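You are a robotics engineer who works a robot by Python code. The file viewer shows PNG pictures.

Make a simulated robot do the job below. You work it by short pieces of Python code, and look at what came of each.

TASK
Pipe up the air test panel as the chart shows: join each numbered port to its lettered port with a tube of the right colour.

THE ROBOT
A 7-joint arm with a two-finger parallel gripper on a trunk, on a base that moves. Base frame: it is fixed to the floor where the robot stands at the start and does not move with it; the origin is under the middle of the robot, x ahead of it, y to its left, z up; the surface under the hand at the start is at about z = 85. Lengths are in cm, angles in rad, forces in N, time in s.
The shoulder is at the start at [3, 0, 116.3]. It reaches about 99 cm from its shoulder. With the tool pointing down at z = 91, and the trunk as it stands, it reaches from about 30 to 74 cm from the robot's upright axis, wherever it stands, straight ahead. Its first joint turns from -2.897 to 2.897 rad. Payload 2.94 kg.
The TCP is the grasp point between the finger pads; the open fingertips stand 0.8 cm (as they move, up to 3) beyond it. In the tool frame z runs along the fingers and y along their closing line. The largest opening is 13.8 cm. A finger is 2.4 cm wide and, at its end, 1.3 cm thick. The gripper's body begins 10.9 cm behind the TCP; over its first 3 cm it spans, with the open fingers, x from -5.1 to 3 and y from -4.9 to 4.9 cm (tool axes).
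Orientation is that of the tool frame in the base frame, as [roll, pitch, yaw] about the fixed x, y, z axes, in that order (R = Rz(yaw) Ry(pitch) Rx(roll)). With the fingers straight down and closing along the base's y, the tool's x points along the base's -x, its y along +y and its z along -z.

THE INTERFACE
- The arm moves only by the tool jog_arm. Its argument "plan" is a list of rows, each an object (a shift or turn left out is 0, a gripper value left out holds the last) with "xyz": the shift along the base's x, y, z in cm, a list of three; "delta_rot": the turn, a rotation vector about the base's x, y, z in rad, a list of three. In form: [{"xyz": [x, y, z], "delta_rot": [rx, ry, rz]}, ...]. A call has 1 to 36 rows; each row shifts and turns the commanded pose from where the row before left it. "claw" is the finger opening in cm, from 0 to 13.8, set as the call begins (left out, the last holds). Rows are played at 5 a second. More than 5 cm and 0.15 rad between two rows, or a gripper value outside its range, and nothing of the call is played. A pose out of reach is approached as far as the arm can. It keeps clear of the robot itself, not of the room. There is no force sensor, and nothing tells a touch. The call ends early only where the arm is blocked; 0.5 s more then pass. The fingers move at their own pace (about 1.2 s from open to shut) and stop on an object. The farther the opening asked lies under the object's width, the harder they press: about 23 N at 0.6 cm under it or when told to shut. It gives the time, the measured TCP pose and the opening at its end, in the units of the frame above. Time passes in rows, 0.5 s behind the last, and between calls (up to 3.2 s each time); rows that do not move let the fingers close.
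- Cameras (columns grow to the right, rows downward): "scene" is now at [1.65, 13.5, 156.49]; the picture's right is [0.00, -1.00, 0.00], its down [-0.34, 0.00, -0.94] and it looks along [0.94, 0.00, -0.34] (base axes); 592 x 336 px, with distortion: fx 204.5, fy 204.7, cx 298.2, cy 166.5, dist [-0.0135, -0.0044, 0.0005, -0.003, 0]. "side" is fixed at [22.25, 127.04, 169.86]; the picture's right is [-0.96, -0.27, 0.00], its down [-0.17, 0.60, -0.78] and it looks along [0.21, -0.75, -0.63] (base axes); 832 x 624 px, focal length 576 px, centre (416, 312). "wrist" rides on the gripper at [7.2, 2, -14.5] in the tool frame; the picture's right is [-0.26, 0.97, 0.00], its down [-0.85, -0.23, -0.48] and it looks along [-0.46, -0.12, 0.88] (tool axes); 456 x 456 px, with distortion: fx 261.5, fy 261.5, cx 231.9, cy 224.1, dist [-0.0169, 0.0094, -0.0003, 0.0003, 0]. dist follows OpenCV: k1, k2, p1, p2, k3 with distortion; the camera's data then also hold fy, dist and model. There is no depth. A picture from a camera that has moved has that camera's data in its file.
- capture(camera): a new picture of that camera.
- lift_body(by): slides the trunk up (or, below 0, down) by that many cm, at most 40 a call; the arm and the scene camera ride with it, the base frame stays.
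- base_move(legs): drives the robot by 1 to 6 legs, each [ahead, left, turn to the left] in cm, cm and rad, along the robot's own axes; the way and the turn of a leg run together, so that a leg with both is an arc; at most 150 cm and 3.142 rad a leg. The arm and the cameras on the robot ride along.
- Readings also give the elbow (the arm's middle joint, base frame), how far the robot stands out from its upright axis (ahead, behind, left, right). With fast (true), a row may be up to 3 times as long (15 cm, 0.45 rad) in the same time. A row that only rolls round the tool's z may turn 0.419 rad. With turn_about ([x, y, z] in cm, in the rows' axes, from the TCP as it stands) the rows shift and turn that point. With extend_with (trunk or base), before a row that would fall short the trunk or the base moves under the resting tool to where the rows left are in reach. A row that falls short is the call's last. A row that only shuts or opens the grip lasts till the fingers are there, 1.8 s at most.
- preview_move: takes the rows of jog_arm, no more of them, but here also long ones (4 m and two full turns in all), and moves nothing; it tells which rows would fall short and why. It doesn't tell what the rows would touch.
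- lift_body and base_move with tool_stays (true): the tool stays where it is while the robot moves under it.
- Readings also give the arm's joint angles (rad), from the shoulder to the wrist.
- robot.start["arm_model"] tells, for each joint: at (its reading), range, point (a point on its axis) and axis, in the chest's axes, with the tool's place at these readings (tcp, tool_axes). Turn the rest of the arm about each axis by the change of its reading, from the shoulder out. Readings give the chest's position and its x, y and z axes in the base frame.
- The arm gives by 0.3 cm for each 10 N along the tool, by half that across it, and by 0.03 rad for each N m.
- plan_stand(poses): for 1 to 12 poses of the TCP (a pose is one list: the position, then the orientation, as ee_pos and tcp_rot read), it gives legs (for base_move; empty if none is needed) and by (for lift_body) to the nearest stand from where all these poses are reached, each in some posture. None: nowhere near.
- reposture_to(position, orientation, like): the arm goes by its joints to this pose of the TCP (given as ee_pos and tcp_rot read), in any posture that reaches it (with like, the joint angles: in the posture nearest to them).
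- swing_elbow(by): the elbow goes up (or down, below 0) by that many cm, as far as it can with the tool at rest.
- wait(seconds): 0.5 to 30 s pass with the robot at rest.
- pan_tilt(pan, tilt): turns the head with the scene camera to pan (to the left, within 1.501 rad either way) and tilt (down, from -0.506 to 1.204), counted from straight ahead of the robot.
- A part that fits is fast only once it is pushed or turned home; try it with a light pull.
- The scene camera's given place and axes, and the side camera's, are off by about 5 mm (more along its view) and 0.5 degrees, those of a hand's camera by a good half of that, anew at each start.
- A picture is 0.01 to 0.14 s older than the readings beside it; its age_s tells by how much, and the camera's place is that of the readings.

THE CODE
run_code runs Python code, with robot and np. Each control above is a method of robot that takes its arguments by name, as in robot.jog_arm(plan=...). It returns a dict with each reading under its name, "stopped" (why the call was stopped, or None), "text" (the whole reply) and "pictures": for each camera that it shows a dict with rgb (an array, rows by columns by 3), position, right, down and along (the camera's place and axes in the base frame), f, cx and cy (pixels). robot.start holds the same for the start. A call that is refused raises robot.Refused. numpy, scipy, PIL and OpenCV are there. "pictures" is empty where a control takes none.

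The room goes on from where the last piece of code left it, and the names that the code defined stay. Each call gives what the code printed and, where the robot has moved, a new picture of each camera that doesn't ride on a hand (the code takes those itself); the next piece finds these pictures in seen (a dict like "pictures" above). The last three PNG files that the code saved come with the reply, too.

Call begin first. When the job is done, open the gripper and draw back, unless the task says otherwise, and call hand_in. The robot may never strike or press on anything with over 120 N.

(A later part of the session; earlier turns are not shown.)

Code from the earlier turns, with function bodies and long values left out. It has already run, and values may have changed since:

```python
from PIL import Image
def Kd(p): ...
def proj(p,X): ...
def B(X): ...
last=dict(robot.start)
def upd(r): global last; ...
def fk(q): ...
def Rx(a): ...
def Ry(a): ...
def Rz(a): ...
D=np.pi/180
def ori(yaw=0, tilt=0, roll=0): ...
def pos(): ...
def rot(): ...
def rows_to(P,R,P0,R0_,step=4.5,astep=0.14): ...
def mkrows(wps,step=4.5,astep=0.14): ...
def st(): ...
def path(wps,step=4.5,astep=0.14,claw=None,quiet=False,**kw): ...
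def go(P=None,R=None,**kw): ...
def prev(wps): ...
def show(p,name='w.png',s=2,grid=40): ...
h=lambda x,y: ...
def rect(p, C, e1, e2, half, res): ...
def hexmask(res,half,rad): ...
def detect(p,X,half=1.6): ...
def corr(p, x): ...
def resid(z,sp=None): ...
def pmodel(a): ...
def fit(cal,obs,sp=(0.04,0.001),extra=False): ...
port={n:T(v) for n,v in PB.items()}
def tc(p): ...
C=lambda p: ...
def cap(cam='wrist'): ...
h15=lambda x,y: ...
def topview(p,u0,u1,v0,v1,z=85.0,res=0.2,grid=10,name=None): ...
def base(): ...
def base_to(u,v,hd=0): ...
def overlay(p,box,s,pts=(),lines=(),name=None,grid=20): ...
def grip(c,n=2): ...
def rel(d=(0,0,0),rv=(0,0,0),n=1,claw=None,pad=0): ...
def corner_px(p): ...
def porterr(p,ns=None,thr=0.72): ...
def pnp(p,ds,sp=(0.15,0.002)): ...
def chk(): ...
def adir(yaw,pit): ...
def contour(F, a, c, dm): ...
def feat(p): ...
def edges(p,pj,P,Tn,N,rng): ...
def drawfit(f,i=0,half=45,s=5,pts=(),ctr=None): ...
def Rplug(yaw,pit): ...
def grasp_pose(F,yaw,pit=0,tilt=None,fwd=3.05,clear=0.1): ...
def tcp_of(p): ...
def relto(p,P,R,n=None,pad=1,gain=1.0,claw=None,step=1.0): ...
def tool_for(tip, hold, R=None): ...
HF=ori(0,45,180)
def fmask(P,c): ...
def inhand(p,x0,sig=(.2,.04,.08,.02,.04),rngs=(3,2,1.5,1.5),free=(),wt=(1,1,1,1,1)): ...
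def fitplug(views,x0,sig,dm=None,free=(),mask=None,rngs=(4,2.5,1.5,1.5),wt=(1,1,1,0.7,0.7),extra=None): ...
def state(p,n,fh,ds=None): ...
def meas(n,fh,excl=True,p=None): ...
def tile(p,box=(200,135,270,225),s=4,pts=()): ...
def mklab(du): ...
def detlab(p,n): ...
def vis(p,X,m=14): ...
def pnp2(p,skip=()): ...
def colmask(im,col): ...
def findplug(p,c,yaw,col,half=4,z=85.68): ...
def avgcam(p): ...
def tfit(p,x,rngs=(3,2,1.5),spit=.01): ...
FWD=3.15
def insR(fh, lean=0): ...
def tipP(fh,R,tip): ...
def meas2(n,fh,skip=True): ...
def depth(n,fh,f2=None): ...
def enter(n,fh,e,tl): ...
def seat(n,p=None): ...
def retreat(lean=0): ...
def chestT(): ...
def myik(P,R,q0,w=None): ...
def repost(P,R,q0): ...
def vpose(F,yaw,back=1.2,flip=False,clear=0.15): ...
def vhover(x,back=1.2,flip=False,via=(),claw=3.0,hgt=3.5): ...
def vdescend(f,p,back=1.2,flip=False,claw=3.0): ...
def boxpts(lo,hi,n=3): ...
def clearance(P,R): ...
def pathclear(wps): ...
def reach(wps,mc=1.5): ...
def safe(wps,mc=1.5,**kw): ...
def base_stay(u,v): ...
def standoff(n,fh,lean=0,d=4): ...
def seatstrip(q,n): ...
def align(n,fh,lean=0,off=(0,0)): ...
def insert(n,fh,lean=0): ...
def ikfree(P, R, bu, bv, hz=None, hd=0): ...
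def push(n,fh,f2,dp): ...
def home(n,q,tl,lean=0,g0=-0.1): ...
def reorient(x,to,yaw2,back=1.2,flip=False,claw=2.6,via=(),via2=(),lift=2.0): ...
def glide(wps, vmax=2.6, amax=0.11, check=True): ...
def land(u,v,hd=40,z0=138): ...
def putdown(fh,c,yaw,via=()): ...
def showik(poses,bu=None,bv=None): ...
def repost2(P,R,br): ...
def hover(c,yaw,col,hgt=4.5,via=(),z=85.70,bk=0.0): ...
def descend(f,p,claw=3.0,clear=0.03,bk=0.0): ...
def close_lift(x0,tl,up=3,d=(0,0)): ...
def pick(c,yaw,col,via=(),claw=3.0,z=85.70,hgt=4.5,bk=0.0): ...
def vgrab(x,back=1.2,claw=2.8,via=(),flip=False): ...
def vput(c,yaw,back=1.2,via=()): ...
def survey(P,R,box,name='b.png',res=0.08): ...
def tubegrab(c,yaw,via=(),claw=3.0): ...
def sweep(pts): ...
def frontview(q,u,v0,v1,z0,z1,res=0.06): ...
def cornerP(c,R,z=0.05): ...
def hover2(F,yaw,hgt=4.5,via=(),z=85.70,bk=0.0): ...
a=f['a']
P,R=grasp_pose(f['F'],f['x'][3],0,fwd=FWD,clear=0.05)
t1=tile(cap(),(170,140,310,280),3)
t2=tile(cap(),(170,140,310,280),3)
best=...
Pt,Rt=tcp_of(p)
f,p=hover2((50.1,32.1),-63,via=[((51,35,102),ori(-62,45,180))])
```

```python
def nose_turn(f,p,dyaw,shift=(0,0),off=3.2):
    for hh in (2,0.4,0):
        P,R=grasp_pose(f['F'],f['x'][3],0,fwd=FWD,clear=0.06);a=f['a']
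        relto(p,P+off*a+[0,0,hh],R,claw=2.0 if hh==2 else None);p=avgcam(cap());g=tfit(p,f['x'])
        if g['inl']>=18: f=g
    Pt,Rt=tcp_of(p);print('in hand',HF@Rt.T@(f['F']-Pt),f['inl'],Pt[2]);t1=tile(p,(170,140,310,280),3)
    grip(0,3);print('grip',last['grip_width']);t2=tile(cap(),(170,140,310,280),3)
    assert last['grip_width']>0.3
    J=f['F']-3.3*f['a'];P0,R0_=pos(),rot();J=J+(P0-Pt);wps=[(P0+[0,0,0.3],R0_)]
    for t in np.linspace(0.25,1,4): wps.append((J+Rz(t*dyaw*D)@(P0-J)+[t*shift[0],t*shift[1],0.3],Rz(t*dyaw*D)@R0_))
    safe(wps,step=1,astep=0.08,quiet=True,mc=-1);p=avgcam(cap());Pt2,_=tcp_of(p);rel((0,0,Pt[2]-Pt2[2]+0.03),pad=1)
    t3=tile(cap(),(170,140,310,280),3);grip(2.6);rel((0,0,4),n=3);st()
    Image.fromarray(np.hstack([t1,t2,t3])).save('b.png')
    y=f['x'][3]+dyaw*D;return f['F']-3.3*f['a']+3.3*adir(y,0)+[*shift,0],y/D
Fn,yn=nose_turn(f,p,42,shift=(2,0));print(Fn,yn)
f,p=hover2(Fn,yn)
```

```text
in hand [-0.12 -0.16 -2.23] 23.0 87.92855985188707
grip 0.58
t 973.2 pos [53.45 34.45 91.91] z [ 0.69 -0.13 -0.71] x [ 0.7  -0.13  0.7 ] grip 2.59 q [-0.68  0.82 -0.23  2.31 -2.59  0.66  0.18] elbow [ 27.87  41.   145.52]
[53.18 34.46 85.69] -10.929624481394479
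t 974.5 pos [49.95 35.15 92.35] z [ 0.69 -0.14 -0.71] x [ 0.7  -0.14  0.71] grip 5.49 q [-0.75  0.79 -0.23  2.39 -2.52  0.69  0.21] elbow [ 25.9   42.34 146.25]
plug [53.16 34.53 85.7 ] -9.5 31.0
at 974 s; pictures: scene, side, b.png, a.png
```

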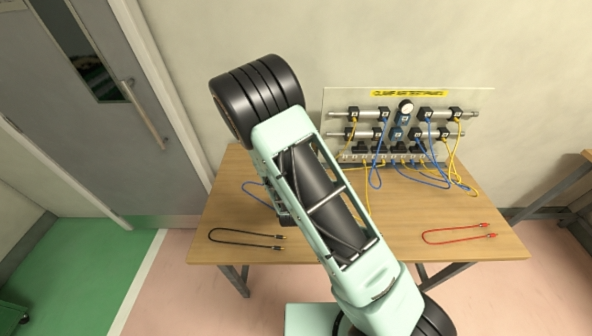

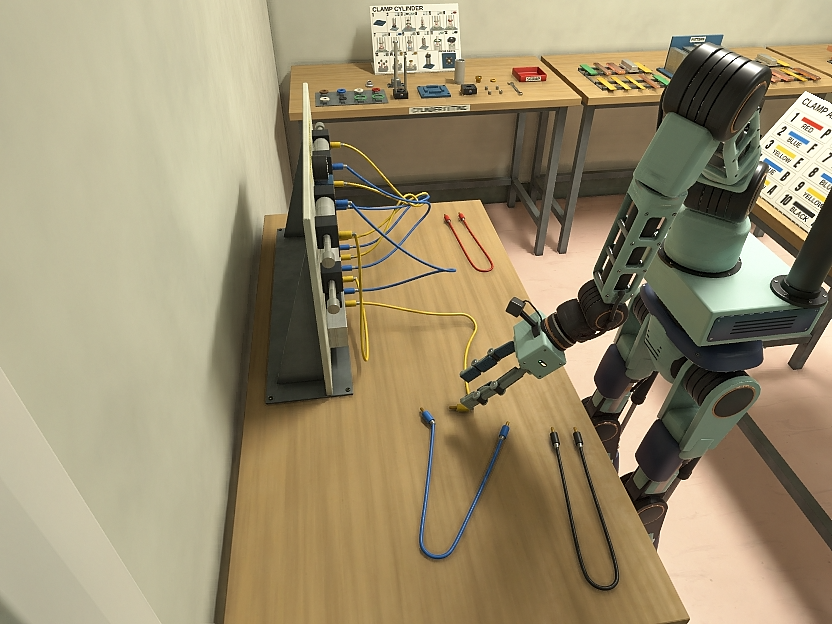

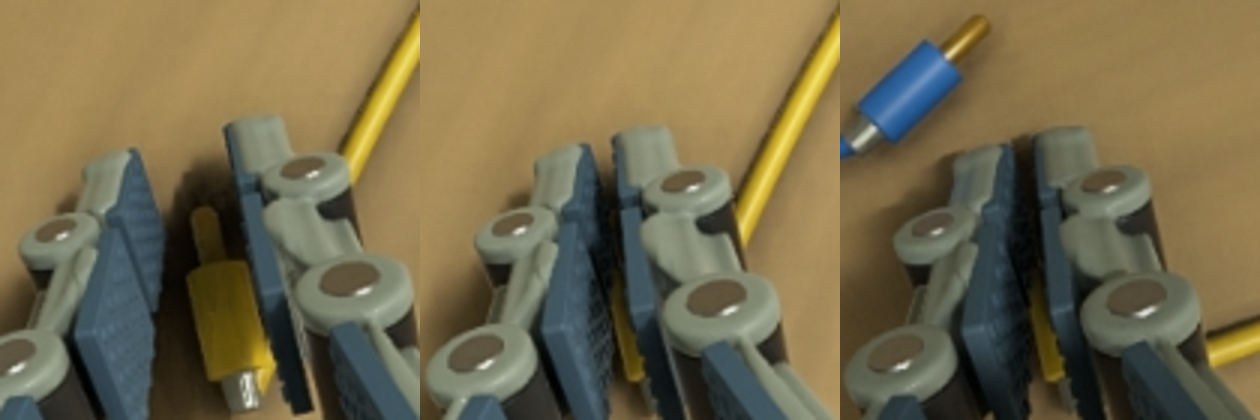

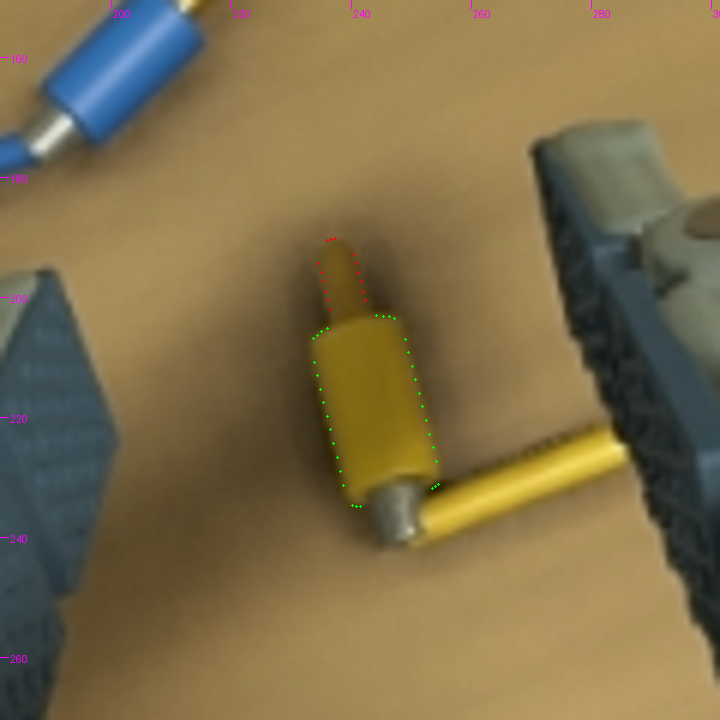

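```python
x0,tl=descend(f,p,claw=2.6); fh=close_lift(x0,tl)
Rl=insR(fh,15)
showik([((56,24,104),Rl),standoff('E',fh,15,8),standoff('E',fh,15,0)])
```

```text
in hand [ 3.15  0.03 -2.32] yaw 0.7 30.0 z 88.03
grip 1.39 1.39 held [ 3.05 -0.12 -2.31] [-2.39  1.23] 25.0
[ 56.  24. 104.] [-0.14  0.41  0.    2.38 -2.56  0.48 -0.64] [ 0.58 -0.48  2.5 ] 0.0
[ 60.  16. 106.] [ 0.1   0.41  0.    2.25 -2.85  0.32 -0.56] [ 0.29 -0.32  2.58] 0.0
[ 68.  16. 106.] [ 0.08  0.55  0.    1.98 -2.6   0.2  -0.8 ] [ 0.54 -0.2   2.34] 0.0
at 980 s; pictures: scene, side, pick.png
```

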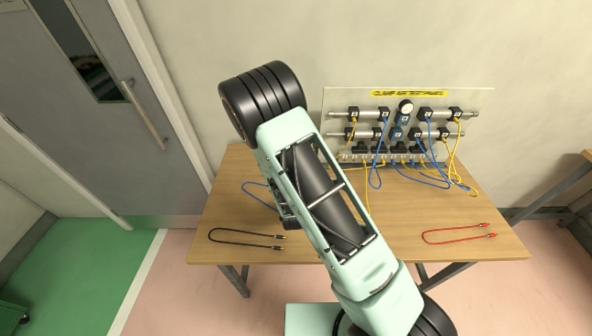

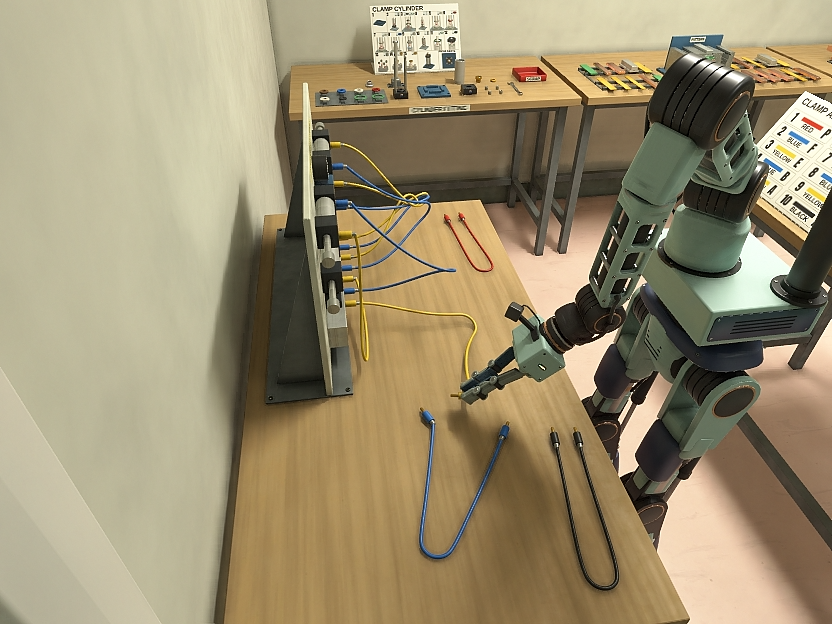

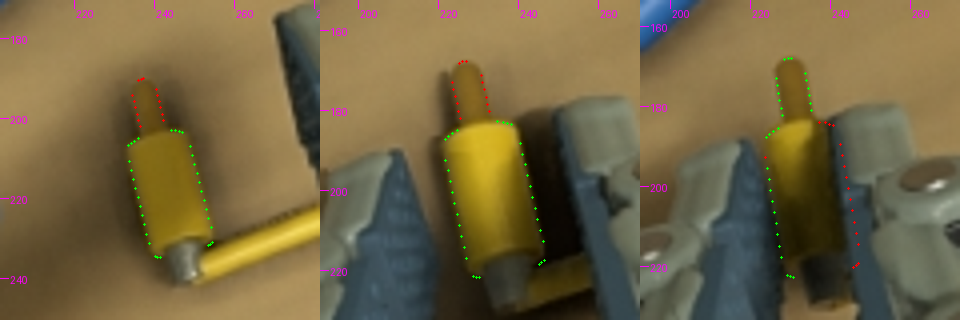

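```python
Rl=insR(fh,28);P,R=standoff('E',fh,28,6)
safe([((55,28,98),insR(fh,20)@np.eye(3)),((58,21,104),Rl),(P,R)],step=1.6,astep=0.07,quiet=True);st()
upd(robot.wait(seconds=1));p=cap();show(p,'w.png',2);q,nm,rms=pnp2(p,('E',));print(nm,rms)
frontview(q,69.4,5,28,92,116,res=0.04).save('b.png')
```

```text
t 984.2 pos [ 62.06  16.52 105.95] z [ 0.69 -0.3  -0.65] x [0.72 0.35 0.6 ] grip 1.39 q [-0.41  0.53 -0.44  2.2  -2.62  0.36 -0.7 ] elbow [ 24.46  30.63 153.02]
['L1', '1', 'LF', 'F', 'P'] 0.10785852571182257
at 985 s; pictures: scene, side, w.png, b.png
```

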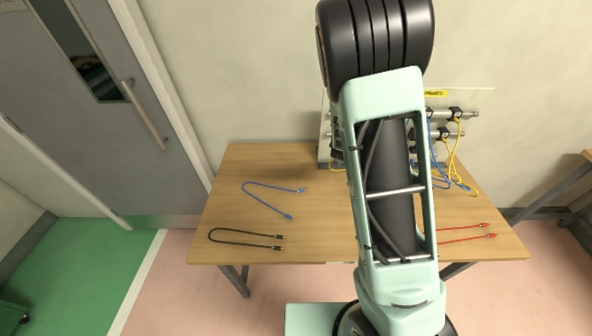

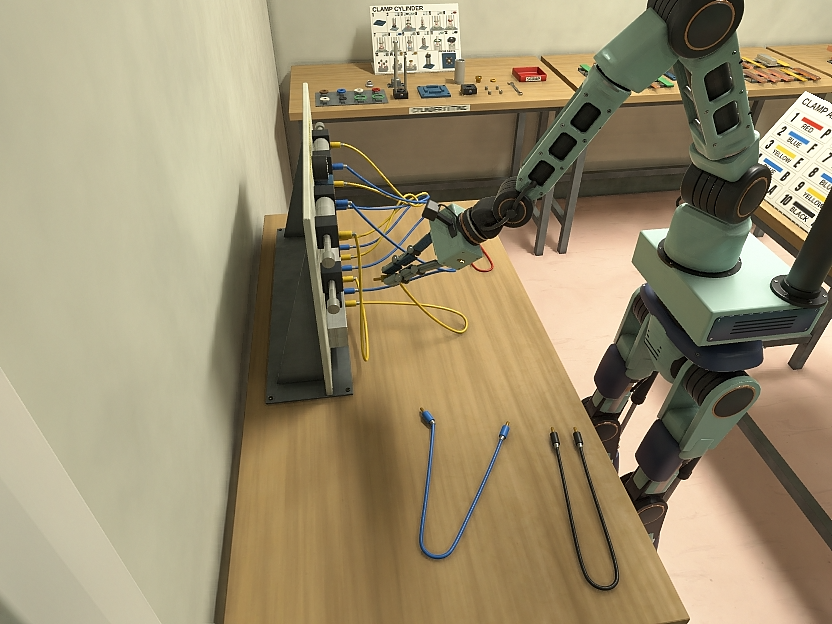

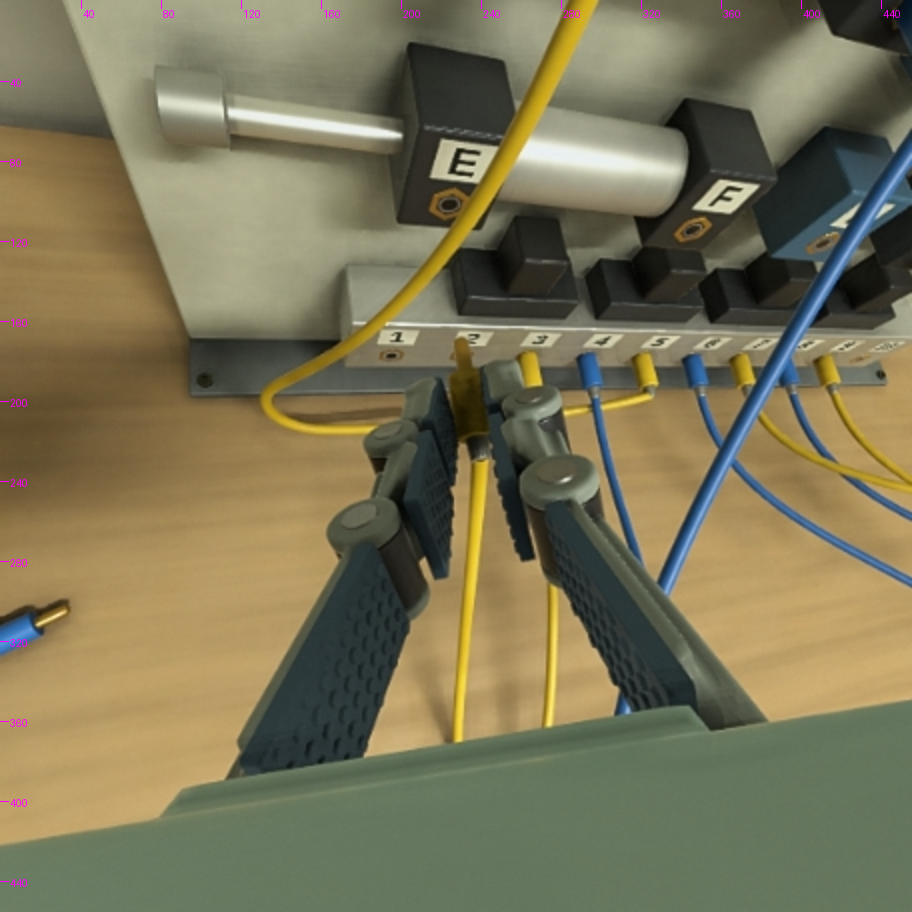

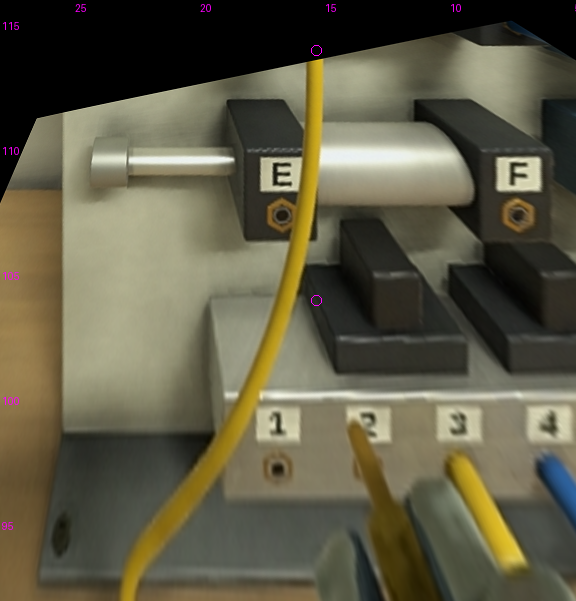

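```python
f=inhand(p,np.r_[fh['x'][:2],fh['up'],fh['x'][3],fh['pit']],sig=(.15,.06,.03,.04,.012));print(f['x'][:3],f['x'][3:]/D,f['inl'])
R=insR(f,28)
relto(q,tipP(f,R,port['E']+[-5,-2.6,0]),R)
q,nm,rms=pnp2(cap(),('E',));relto(q,tipP(f,R,port['E']+[-1.6,-2.6,0]),R)
q,nm,rms=pnp2(cap(),('E',));relto(q,tipP(f,R,port['E']+[-0.75,-2.4,0]),R)
p=cap();t1=tile(p,(150,80,330,260),3)
q,nm,rms=pnp2(p,('E',));relto(q,tipP(f,R,port['E']+[-0.75,0,0]),R,step=0.6)
p=cap();q,nm,rms=pnp2(p,('E',));print(nm,rms);t2=tile(q,(150,80,330,260),3,[proj(q,B(port['E']))])
Image.fromarray(np.hstack([t1,t2])).save('a.png');fE=f
```

```text
[ 3.09 -0.13 -2.32] [-2.21  0.29] 26.0
['LE', 'LF', 'F'] 0.04253974386511345
at 990 s; pictures: scene, side, a.png
```

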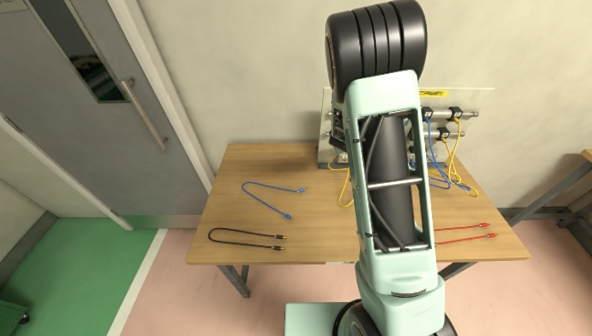

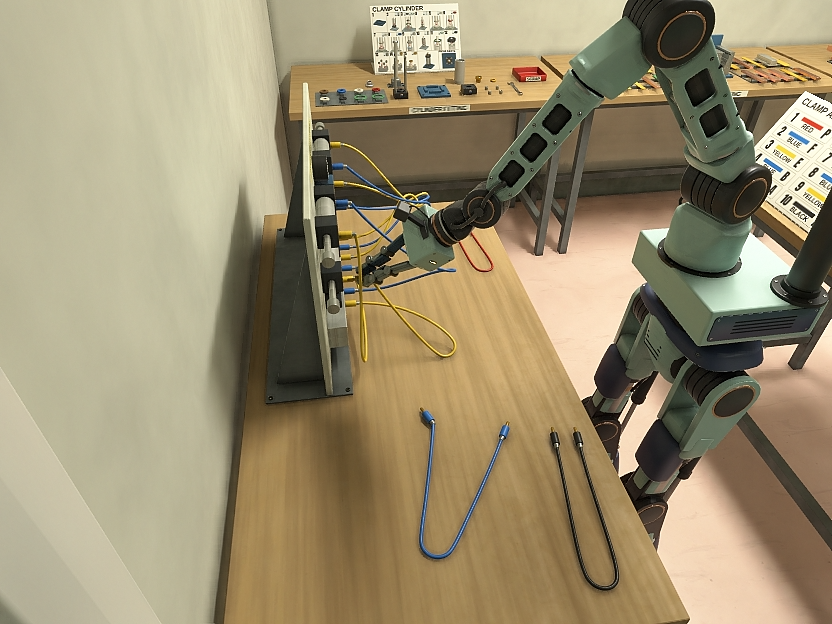

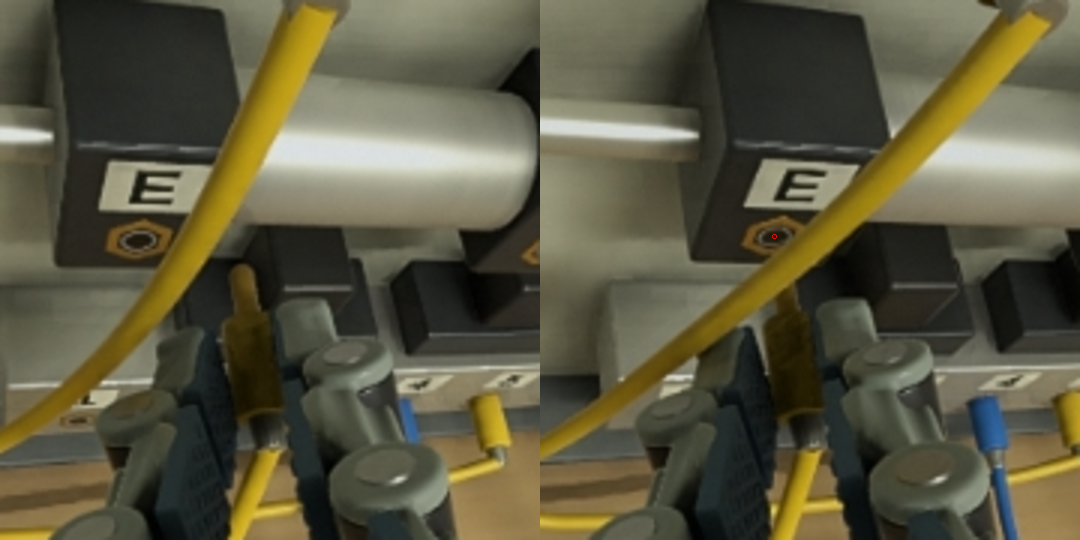

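```python
def align2(n,fh,tg=(-0.6,-0.4,-0.3,-0.25,-0.2,-0.2,-0.2)):
    e,a,nm,rms,q,R=meas2(n,fh);log=[str(e)]
    for k,tgt in enumerate(tg):
        d=np.array([tgt,0,0])-e;d[1:]*=0.7;rel(d,pad=1);e,a,nm,rms,q,R=meas2(n,fh);log.append(str(e));assert len(nm)>=1
        if k>=2 and np.hypot(*e[1:])<0.065: break
    print(' '.join(log),np.round(a[1:]/D,1),nm,'%.2f'%rms)
    return e,[tile(q,(190,130,280,220),3,[proj(q,B(port[n]))])]
e,tl0=align2('E',fE)
dp,f2=enter('E',fE,e,tl0)
```

```text
[-0.88 -0.05 -0.05] [-0.58 -0.03 -0.19] [-0.43  0.02 -0.04] [-0.31  0.14  0.05] [-0.21 -0.04  0.03] [ 0.1 -0.1] ['LE', 'LF'] 0.02
enter: depth 0.37 [ 0.34 -0.01  0.06] [ 0.  -0.2] [ 0.03 -0.   -0.01] [0.09 0.02]
at 993 s; pictures: scene, side, a.png
```

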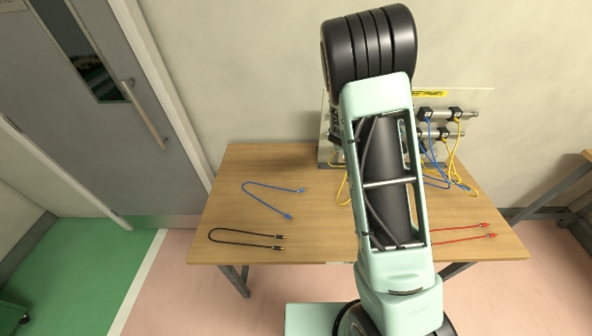

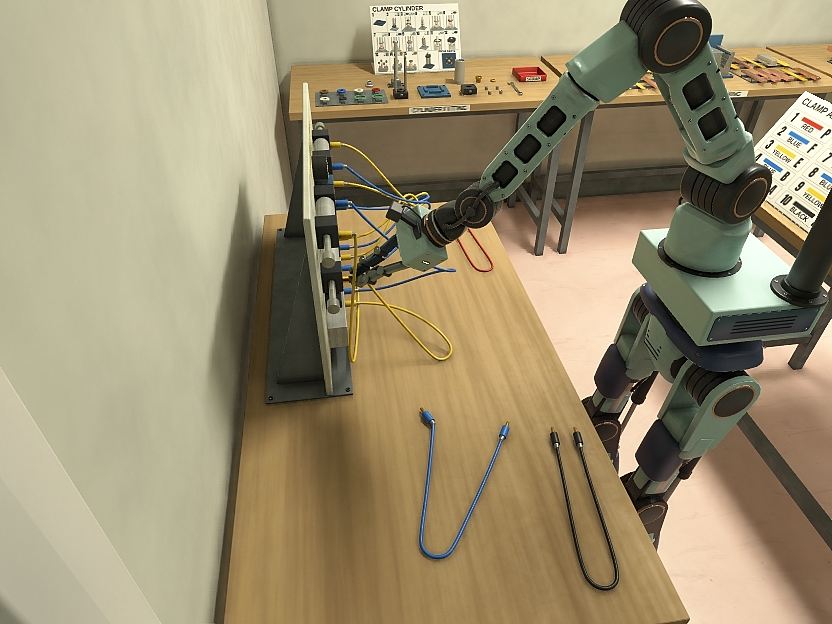

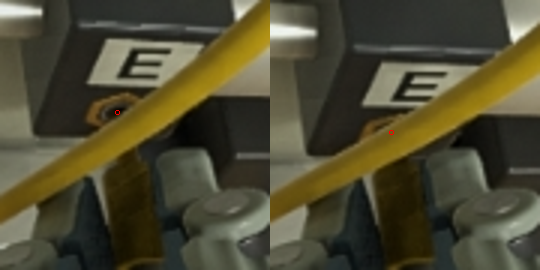

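```python
g_,q,tl=push('E',fE,f2,dp)
Image.fromarray(np.hstack(tl)).save('a.png');show(cap(),'w.png',1.5)
```

```text
push depth 0.64 lag 0.01 [0.77 0.05 0.1 ] slip -0.14
 push depth 0.77 lag 0.27 [ 0.96 -0.07  0.01] slip -0.19
 push depth 1.03 lag 0.30 [ 1.34 -0.08  0.  ] slip -0.31
 push depth 1.13 lag 0.46 [ 1.47 -0.07 -0.01] slip -0.35
 push depth 1.16 lag 0.67 [ 1.57 -0.06 -0.06] slip -0.41
 seat -0.232 24.0
at 998 s; pictures: scene, side, a.png, w.png
```

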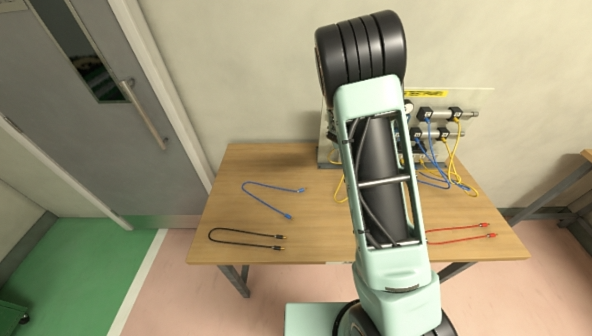

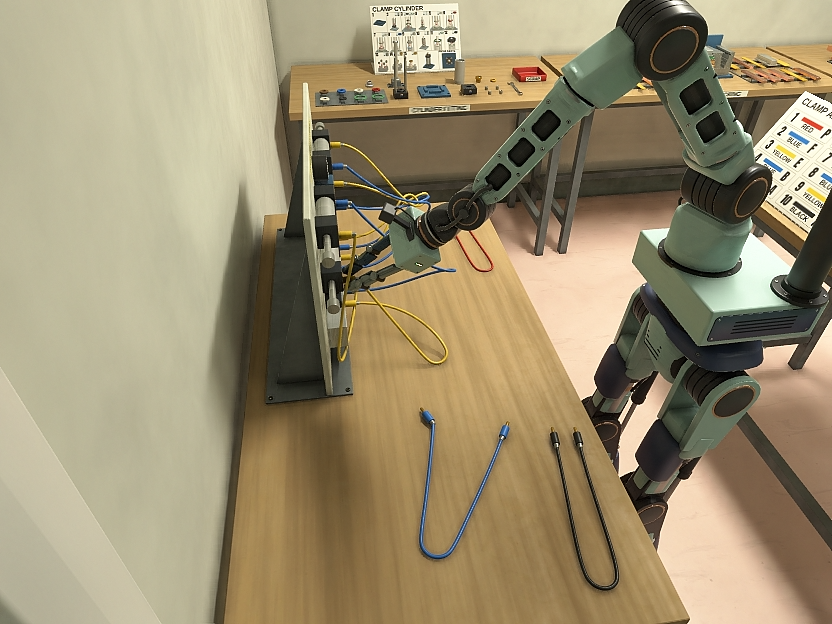

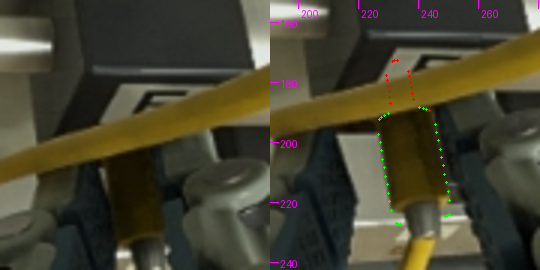

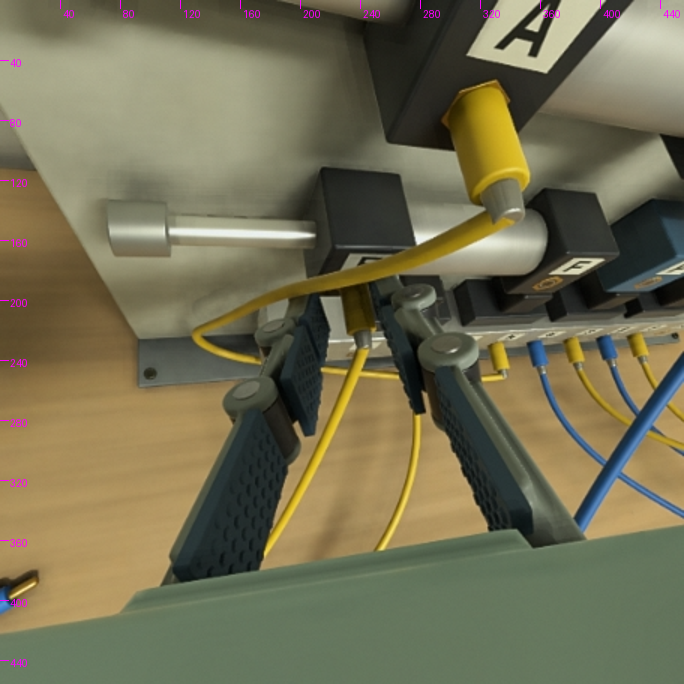

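```python
home('E',q,tl[:1],28,g0=-0.15)
a=np.array(Image.open('a.png'))
Rl=Rx(-28*D);rel(Rl@np.array([-2.5,0,2.5]),n=3);rel(Rl@np.array([-3,0,1]),n=3);upd(robot.wait(seconds=1))
p=cap();q,nm,rms=pnp2(p,('E',));print(nm,rms);g,f,q=seat('E',p);print(g,f['inl'])
Image.fromarray(np.hstack([a,np.array(Image.fromarray(seatstrip(q,'E')).resize((120,270)))])).save('a.png');show(p,'w.png',2)
```

```text
home -0.043 lag 0.63 1.41
 home -0.075 lag 0.85 1.41
 home 0.005 lag 1.03 1.41
 SEAT E -0.111 20.0
['LE', 'LF', 'F'] 0.0275172839447592
0.11392726187899882 23.0
at 1008 s; pictures: scene, side, a.png, w.png
```

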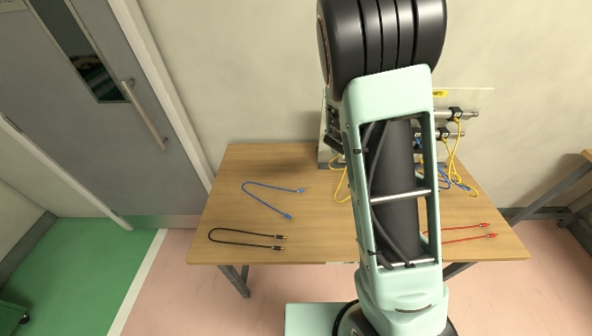

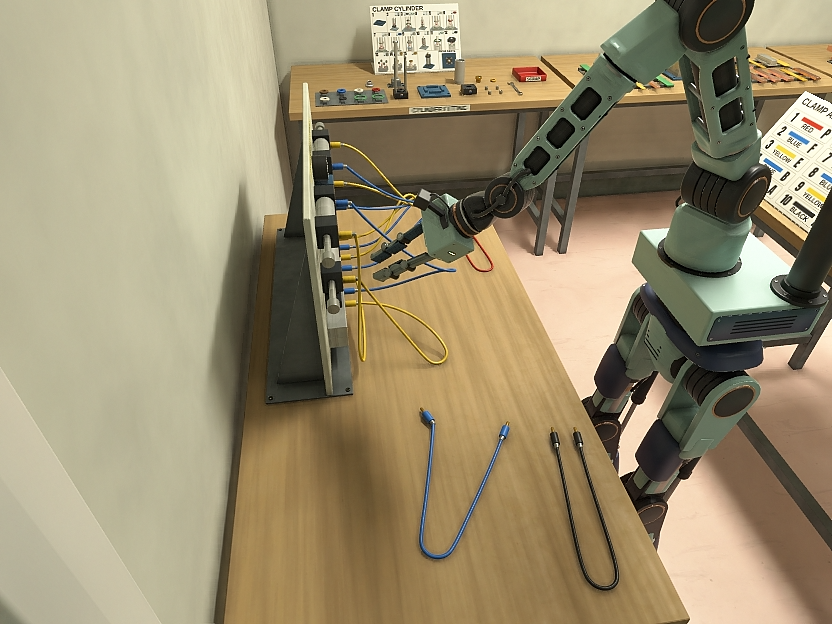

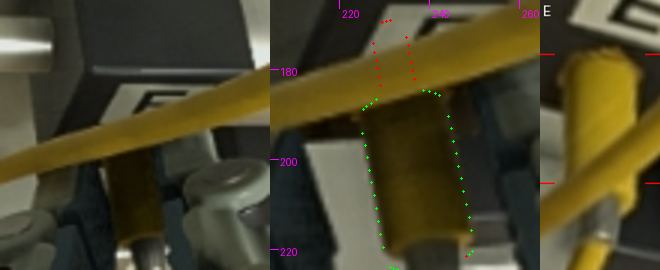

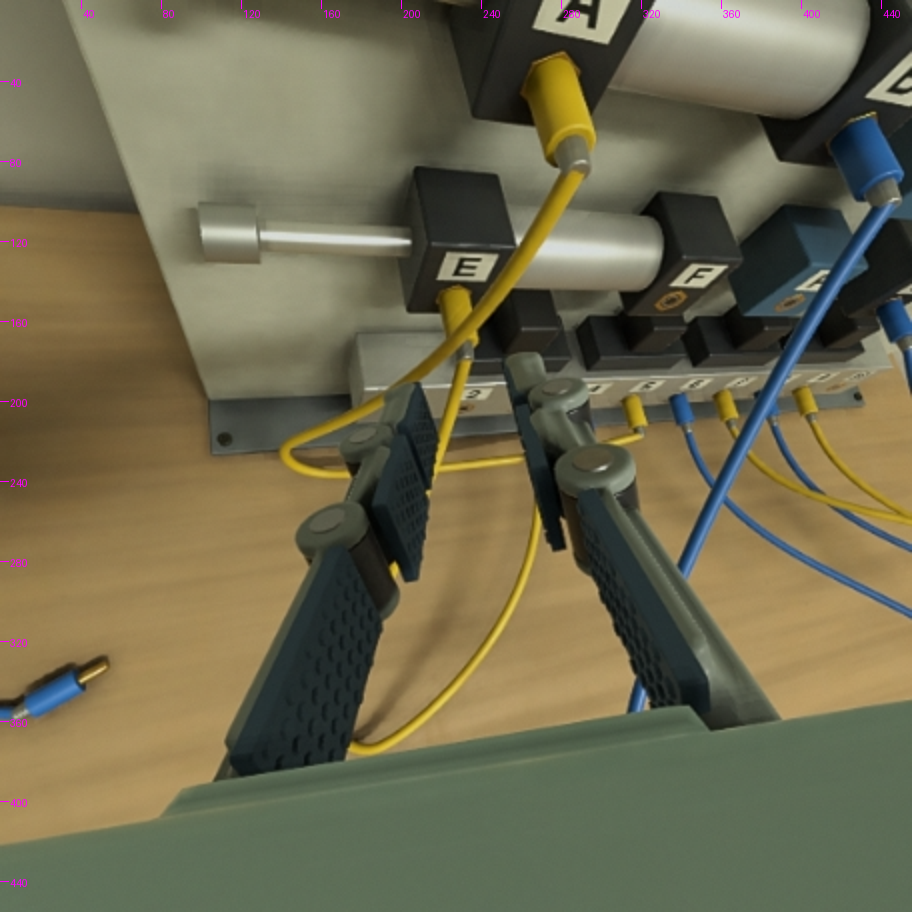

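```python
safe([((56,22,116),ori(-10,45,180)),((54,38,114),ori(-70,45,180))],quiet=True);st()
for bv in (24,40,55): showik([((47,44,93),ori(-123,45,180)),((50,48,118),ori(-160,30,180)),((54,48,139),ori(95,25,180))],bu=2,bv=bv)
upd(robot.wait(seconds=1));pw=cap();show(pw,'w.png',2);qs=cap('side');qc=cap('scene')
Image.fromarray(np.hstack([np.array(overlay(qs,(310,170,490,400),4)),np.array(overlay(qc,(290,80,440,272),4.79).resize((718,920)))])).save('a.png')
```

```text
t 1010.6 pos [ 53.89  38.04 113.92] z [ 0.23 -0.67 -0.7 ] x [ 0.24 -0.66  0.71] grip 2.79 q [-0.89  0.63 -0.33  1.59 -0.6   1.25 -1.03] elbow [ 20.95  41.54 150.54]
[47. 44. 93.] [-0.6   1.22  0.    1.06 -0.27  1.6  -0.29] [ 2.87 -1.6   2.85] 0.0
[ 50.  48. 118.] [-0.46  0.86  0.    0.89  0.06  1.91  0.12] [-3.08 -1.91 -3.03] 0.0
[ 54.  48. 139.] [-0.25  0.41  0.    1.02  0.43  1.64  1.78] [-2.71 -1.64 -1.37] 0.0
[47. 44. 93.] [-0.37  1.05  0.    1.47 -0.44  1.33 -0.36] [ 2.7  -1.33  2.78] 0.0
[ 50.  48. 118.] [-0.22  0.67  0.    1.24 -0.07  1.76 -0.13] [ 3.07 -1.76  3.01] 0.0
[ 54.  48. 139.] [0.07 0.36 0.   1.09 0.44 1.75 1.48] [-2.7  -1.75 -1.66] 0.0
[47. 44. 93.] [-0.1   0.99  0.    1.62 -0.64  1.18 -0.45] [ 2.5  -1.18  2.69] 0.0
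[ 50.  48. 118.] [ 0.04  0.63  0.    1.3  -0.19  1.7  -0.37] [ 2.95 -1.7   2.77] 0.0
[ 54.  48. 139.] [0.35 0.47 0.   0.91 0.42 1.92 1.24] [-2.72 -1.92 -1.9 ] 0.0
at 1012 s; pictures: scene, side, w.png, a.png
```

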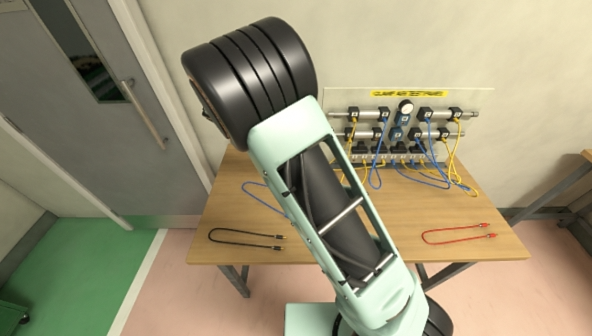

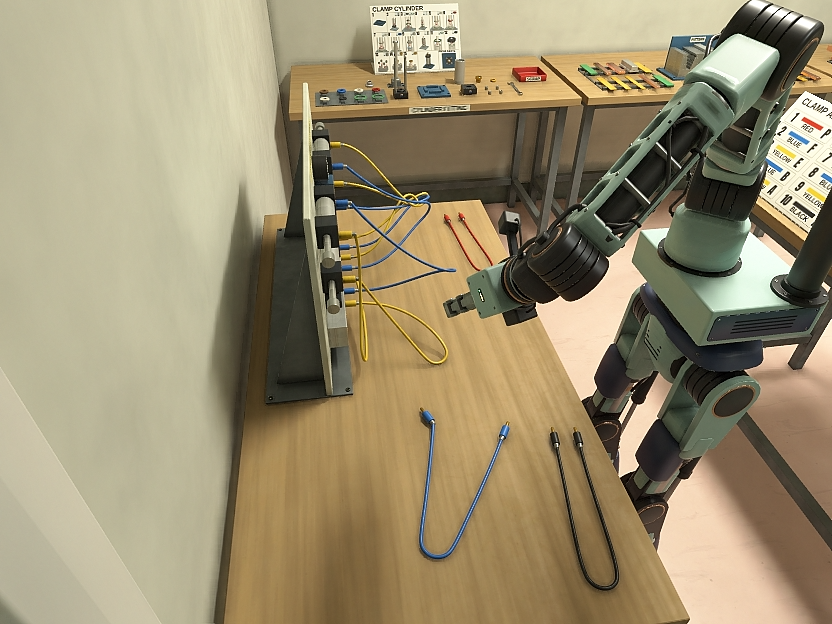

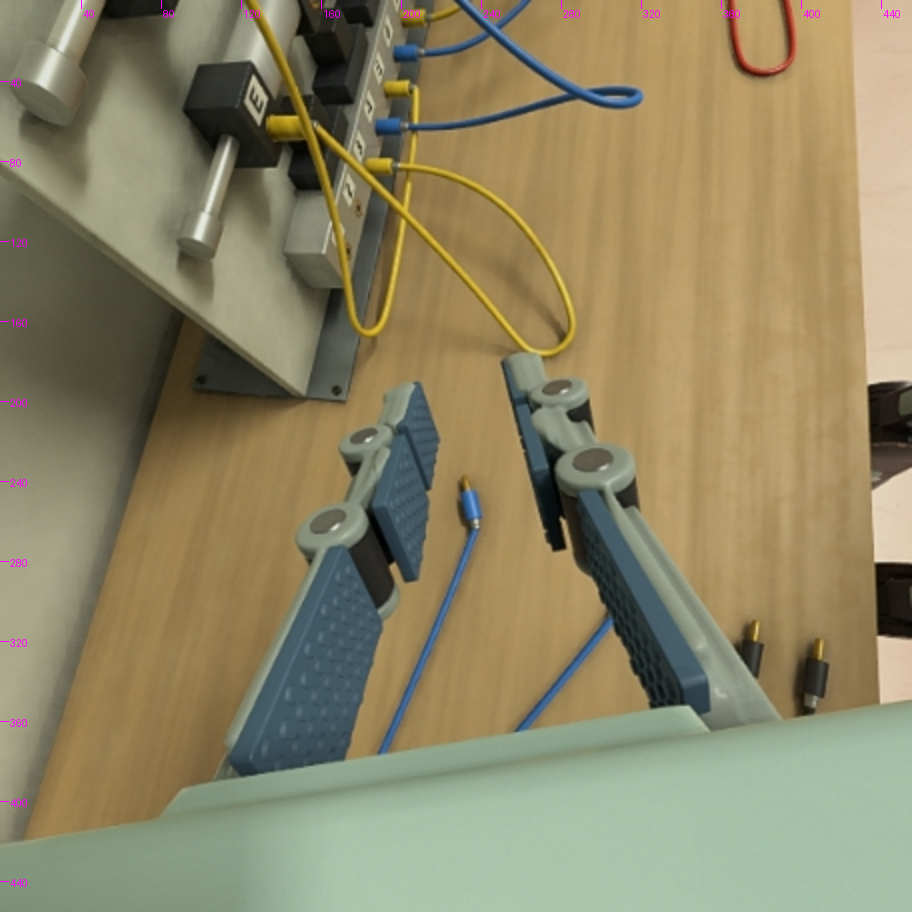

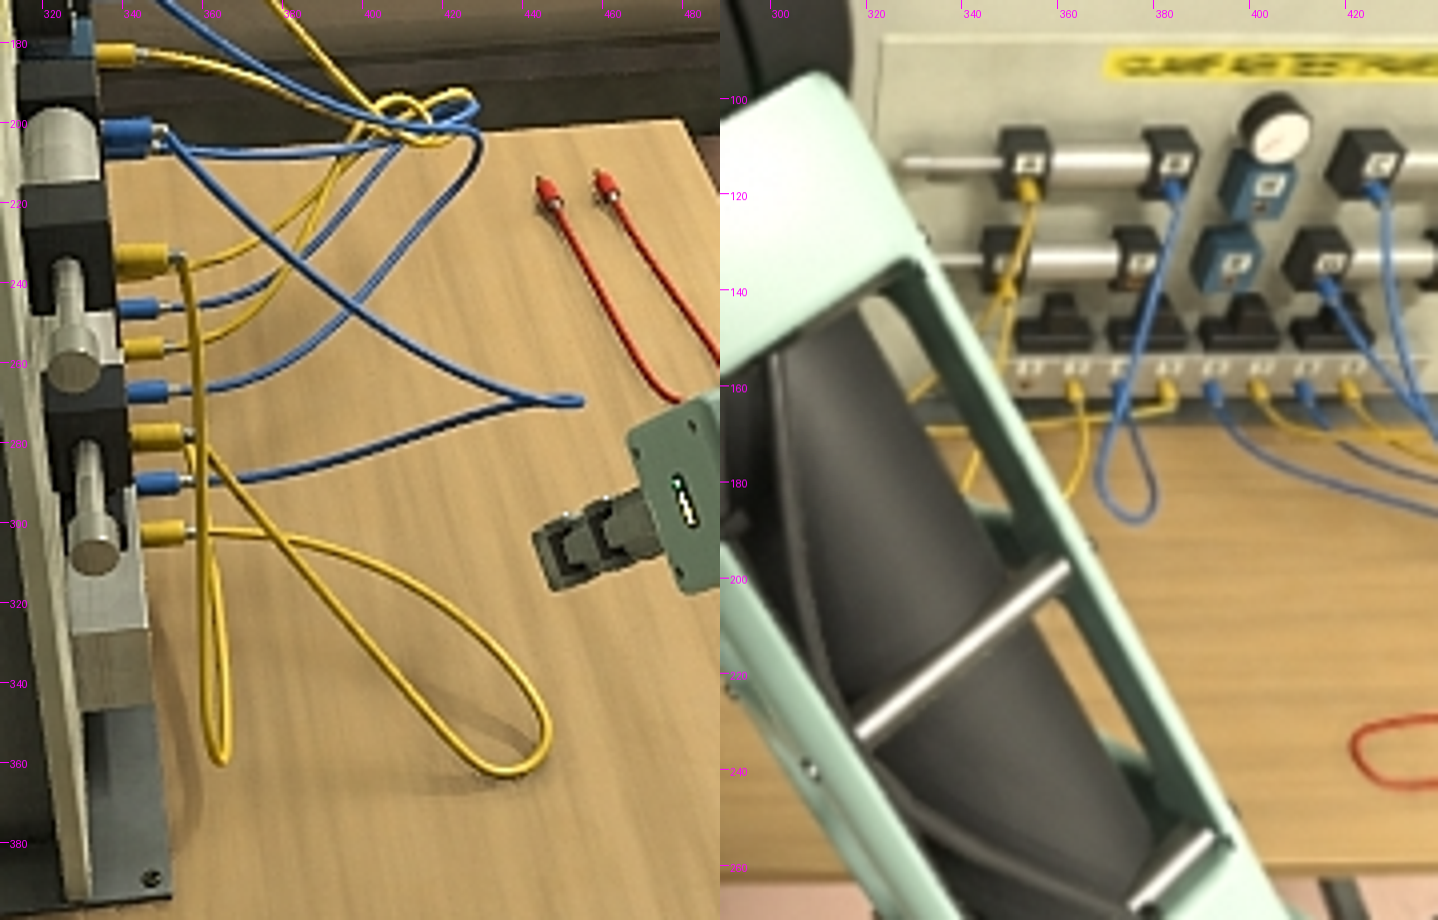

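```python
base_stay(2,40)
y=-123*D;f,p=hover2((45.7+1.2*np.cos(y),41.6+1.2*np.sin(y)),-123,via=[((49,44,102),ori(-115,45,180))])
```

```text
base [ 1.95 40.3   0.  ] None
t 1015.4 pos [ 53.88  38.5  114.02] z [ 0.23 -0.67 -0.71] x [ 0.24 -0.66  0.71] grip 2.79 q [-0.73  0.45 -0.45  1.91 -0.76  0.96 -1.1 ] elbow [ 19.88  51.42 154.47]
t 1018.4 pos [46.42 43.01 92.44] z [-0.39 -0.59 -0.7 ] x [-0.38 -0.59  0.71] grip 5.49 q [-0.6   1.08 -0.37  1.5  -0.15  1.24 -0.59] elbow [ 33.11  57.72 137.58]
plug [45.17 40.7  85.7 ] -121.8 28.0
at 1018 s; pictures: scene, side, a.png
```

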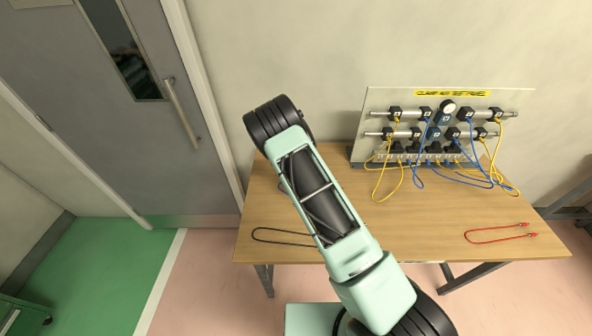

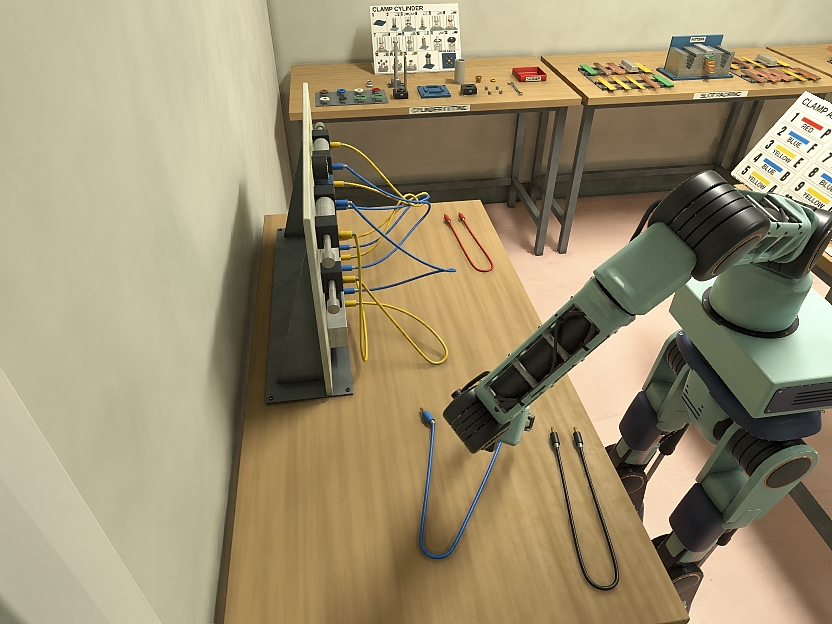

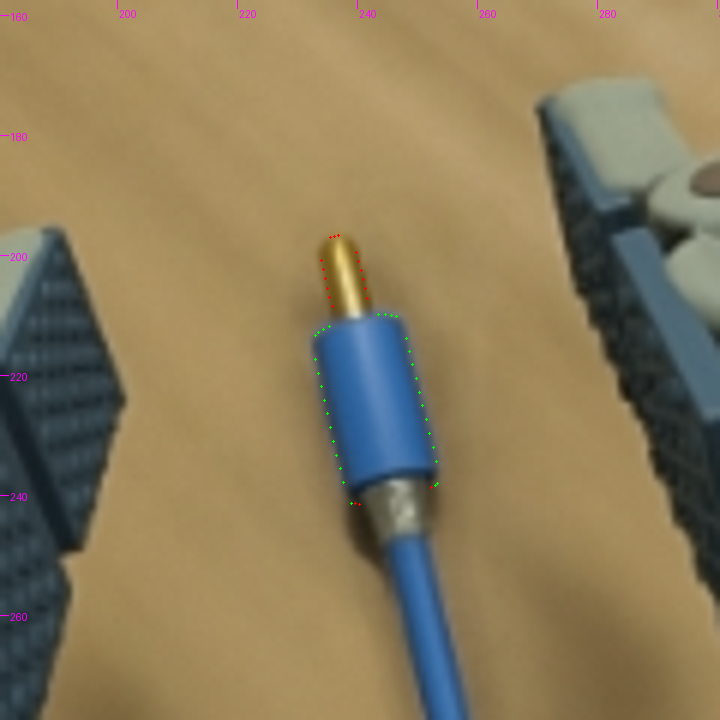

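```python
x0,tl=descend(f,p); fh=close_lift(x0,tl)
glide([((51,45,104),ori(-130,42,180)),((55,47,118),ori(-160,28,180)),((56,48,127),ori(170,18,180))],vmax=1.6,amax=0.08)
glide([((56,48,134),ori(140,15,180)),((55,48,139),ori(95,25,180)),((55,46,140),ori(60,40,180))],vmax=1.4,amax=0.08)
```

```text
in hand [ 3.08 -0.04 -2.36] yaw -0.6 28.0 z 88.06
grip 1.4 1.4 held [ 3.14 -0.08 -2.37] [ 0.31 -0.77] 32.0
n 31 err 0.14 t 1030.2 pos [ 56.    47.97 126.86] z [-0.3   0.06 -0.95] x [-0.94  0.17  0.3 ] grip 1.4 q [-0.36  0.69 -0.52  0.94  0.36  1.89  0.13] elbow [ 29.31  47.35 148.92]
n 31 err 0.10 t 1037.0 pos [ 54.99  45.93 139.93] z [ 0.33  0.56 -0.76] x [0.38 0.66 0.65] grip 1.4 q [-0.47  0.14 -0.79  1.51  0.8   1.41  1.7 ] elbow [ 12.9   41.23 158.64]
at 1037 s; pictures: scene, side, pick.png
```

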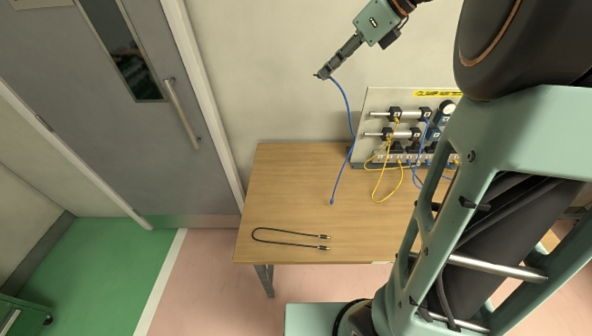

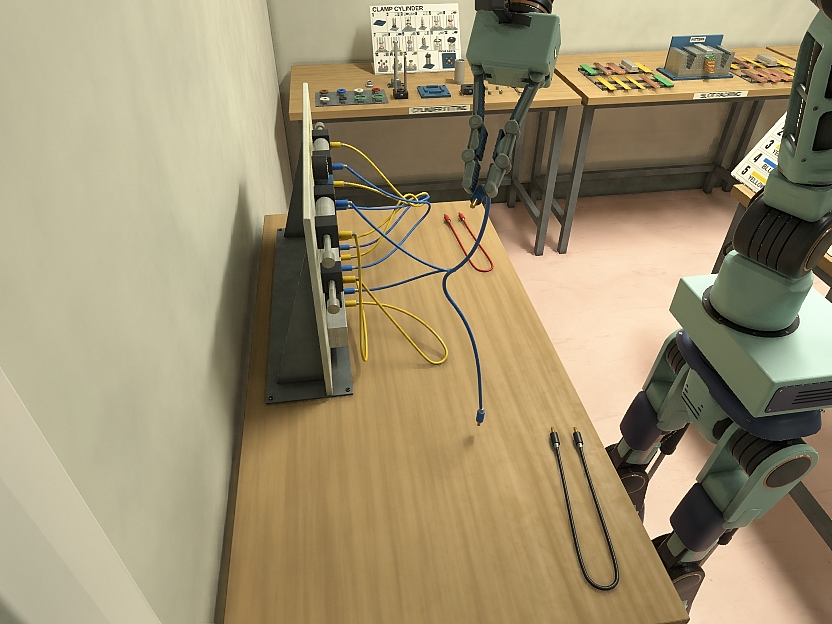

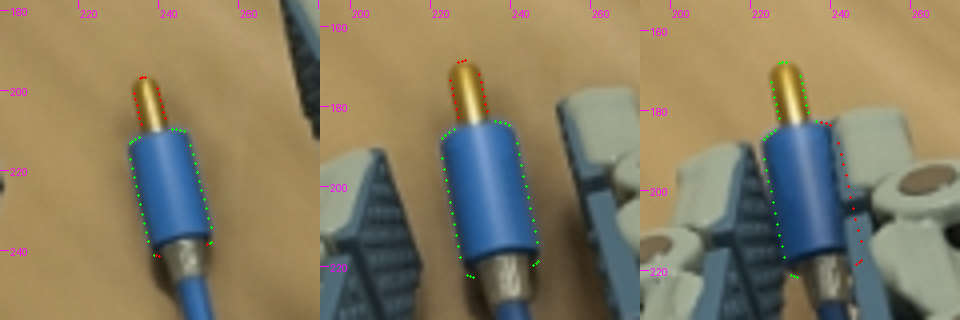

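```python
glide([((59,44,140),ori(40,45,180))],vmax=1.2,amax=0.06);upd(robot.wait(seconds=1.5))
def sv(): return np.array(overlay(cap('side'),(400,330,540,470),3))
tl=[sv()]
safe([((59,44,137),ori(40,45,180))],step=0.4,quiet=True);tl.append(sv())
safe([((59,38,134),ori(40,45,180))],step=0.5,quiet=True);tl.append(sv())
Image.fromarray(np.hstack(tl)).save('a.png')
```

```text
n 12 err 0.14 t 1040.8 pos [ 58.97  44.08 140.11] z [ 0.54  0.45 -0.71] x [0.54 0.46 0.7 ] grip 1.4 q [-0.53  0.06 -0.79  1.62  0.75  1.09  1.97] elbow [ 10.45  40.34 159.08]
at 1047 s; pictures: scene, side, a.png
```

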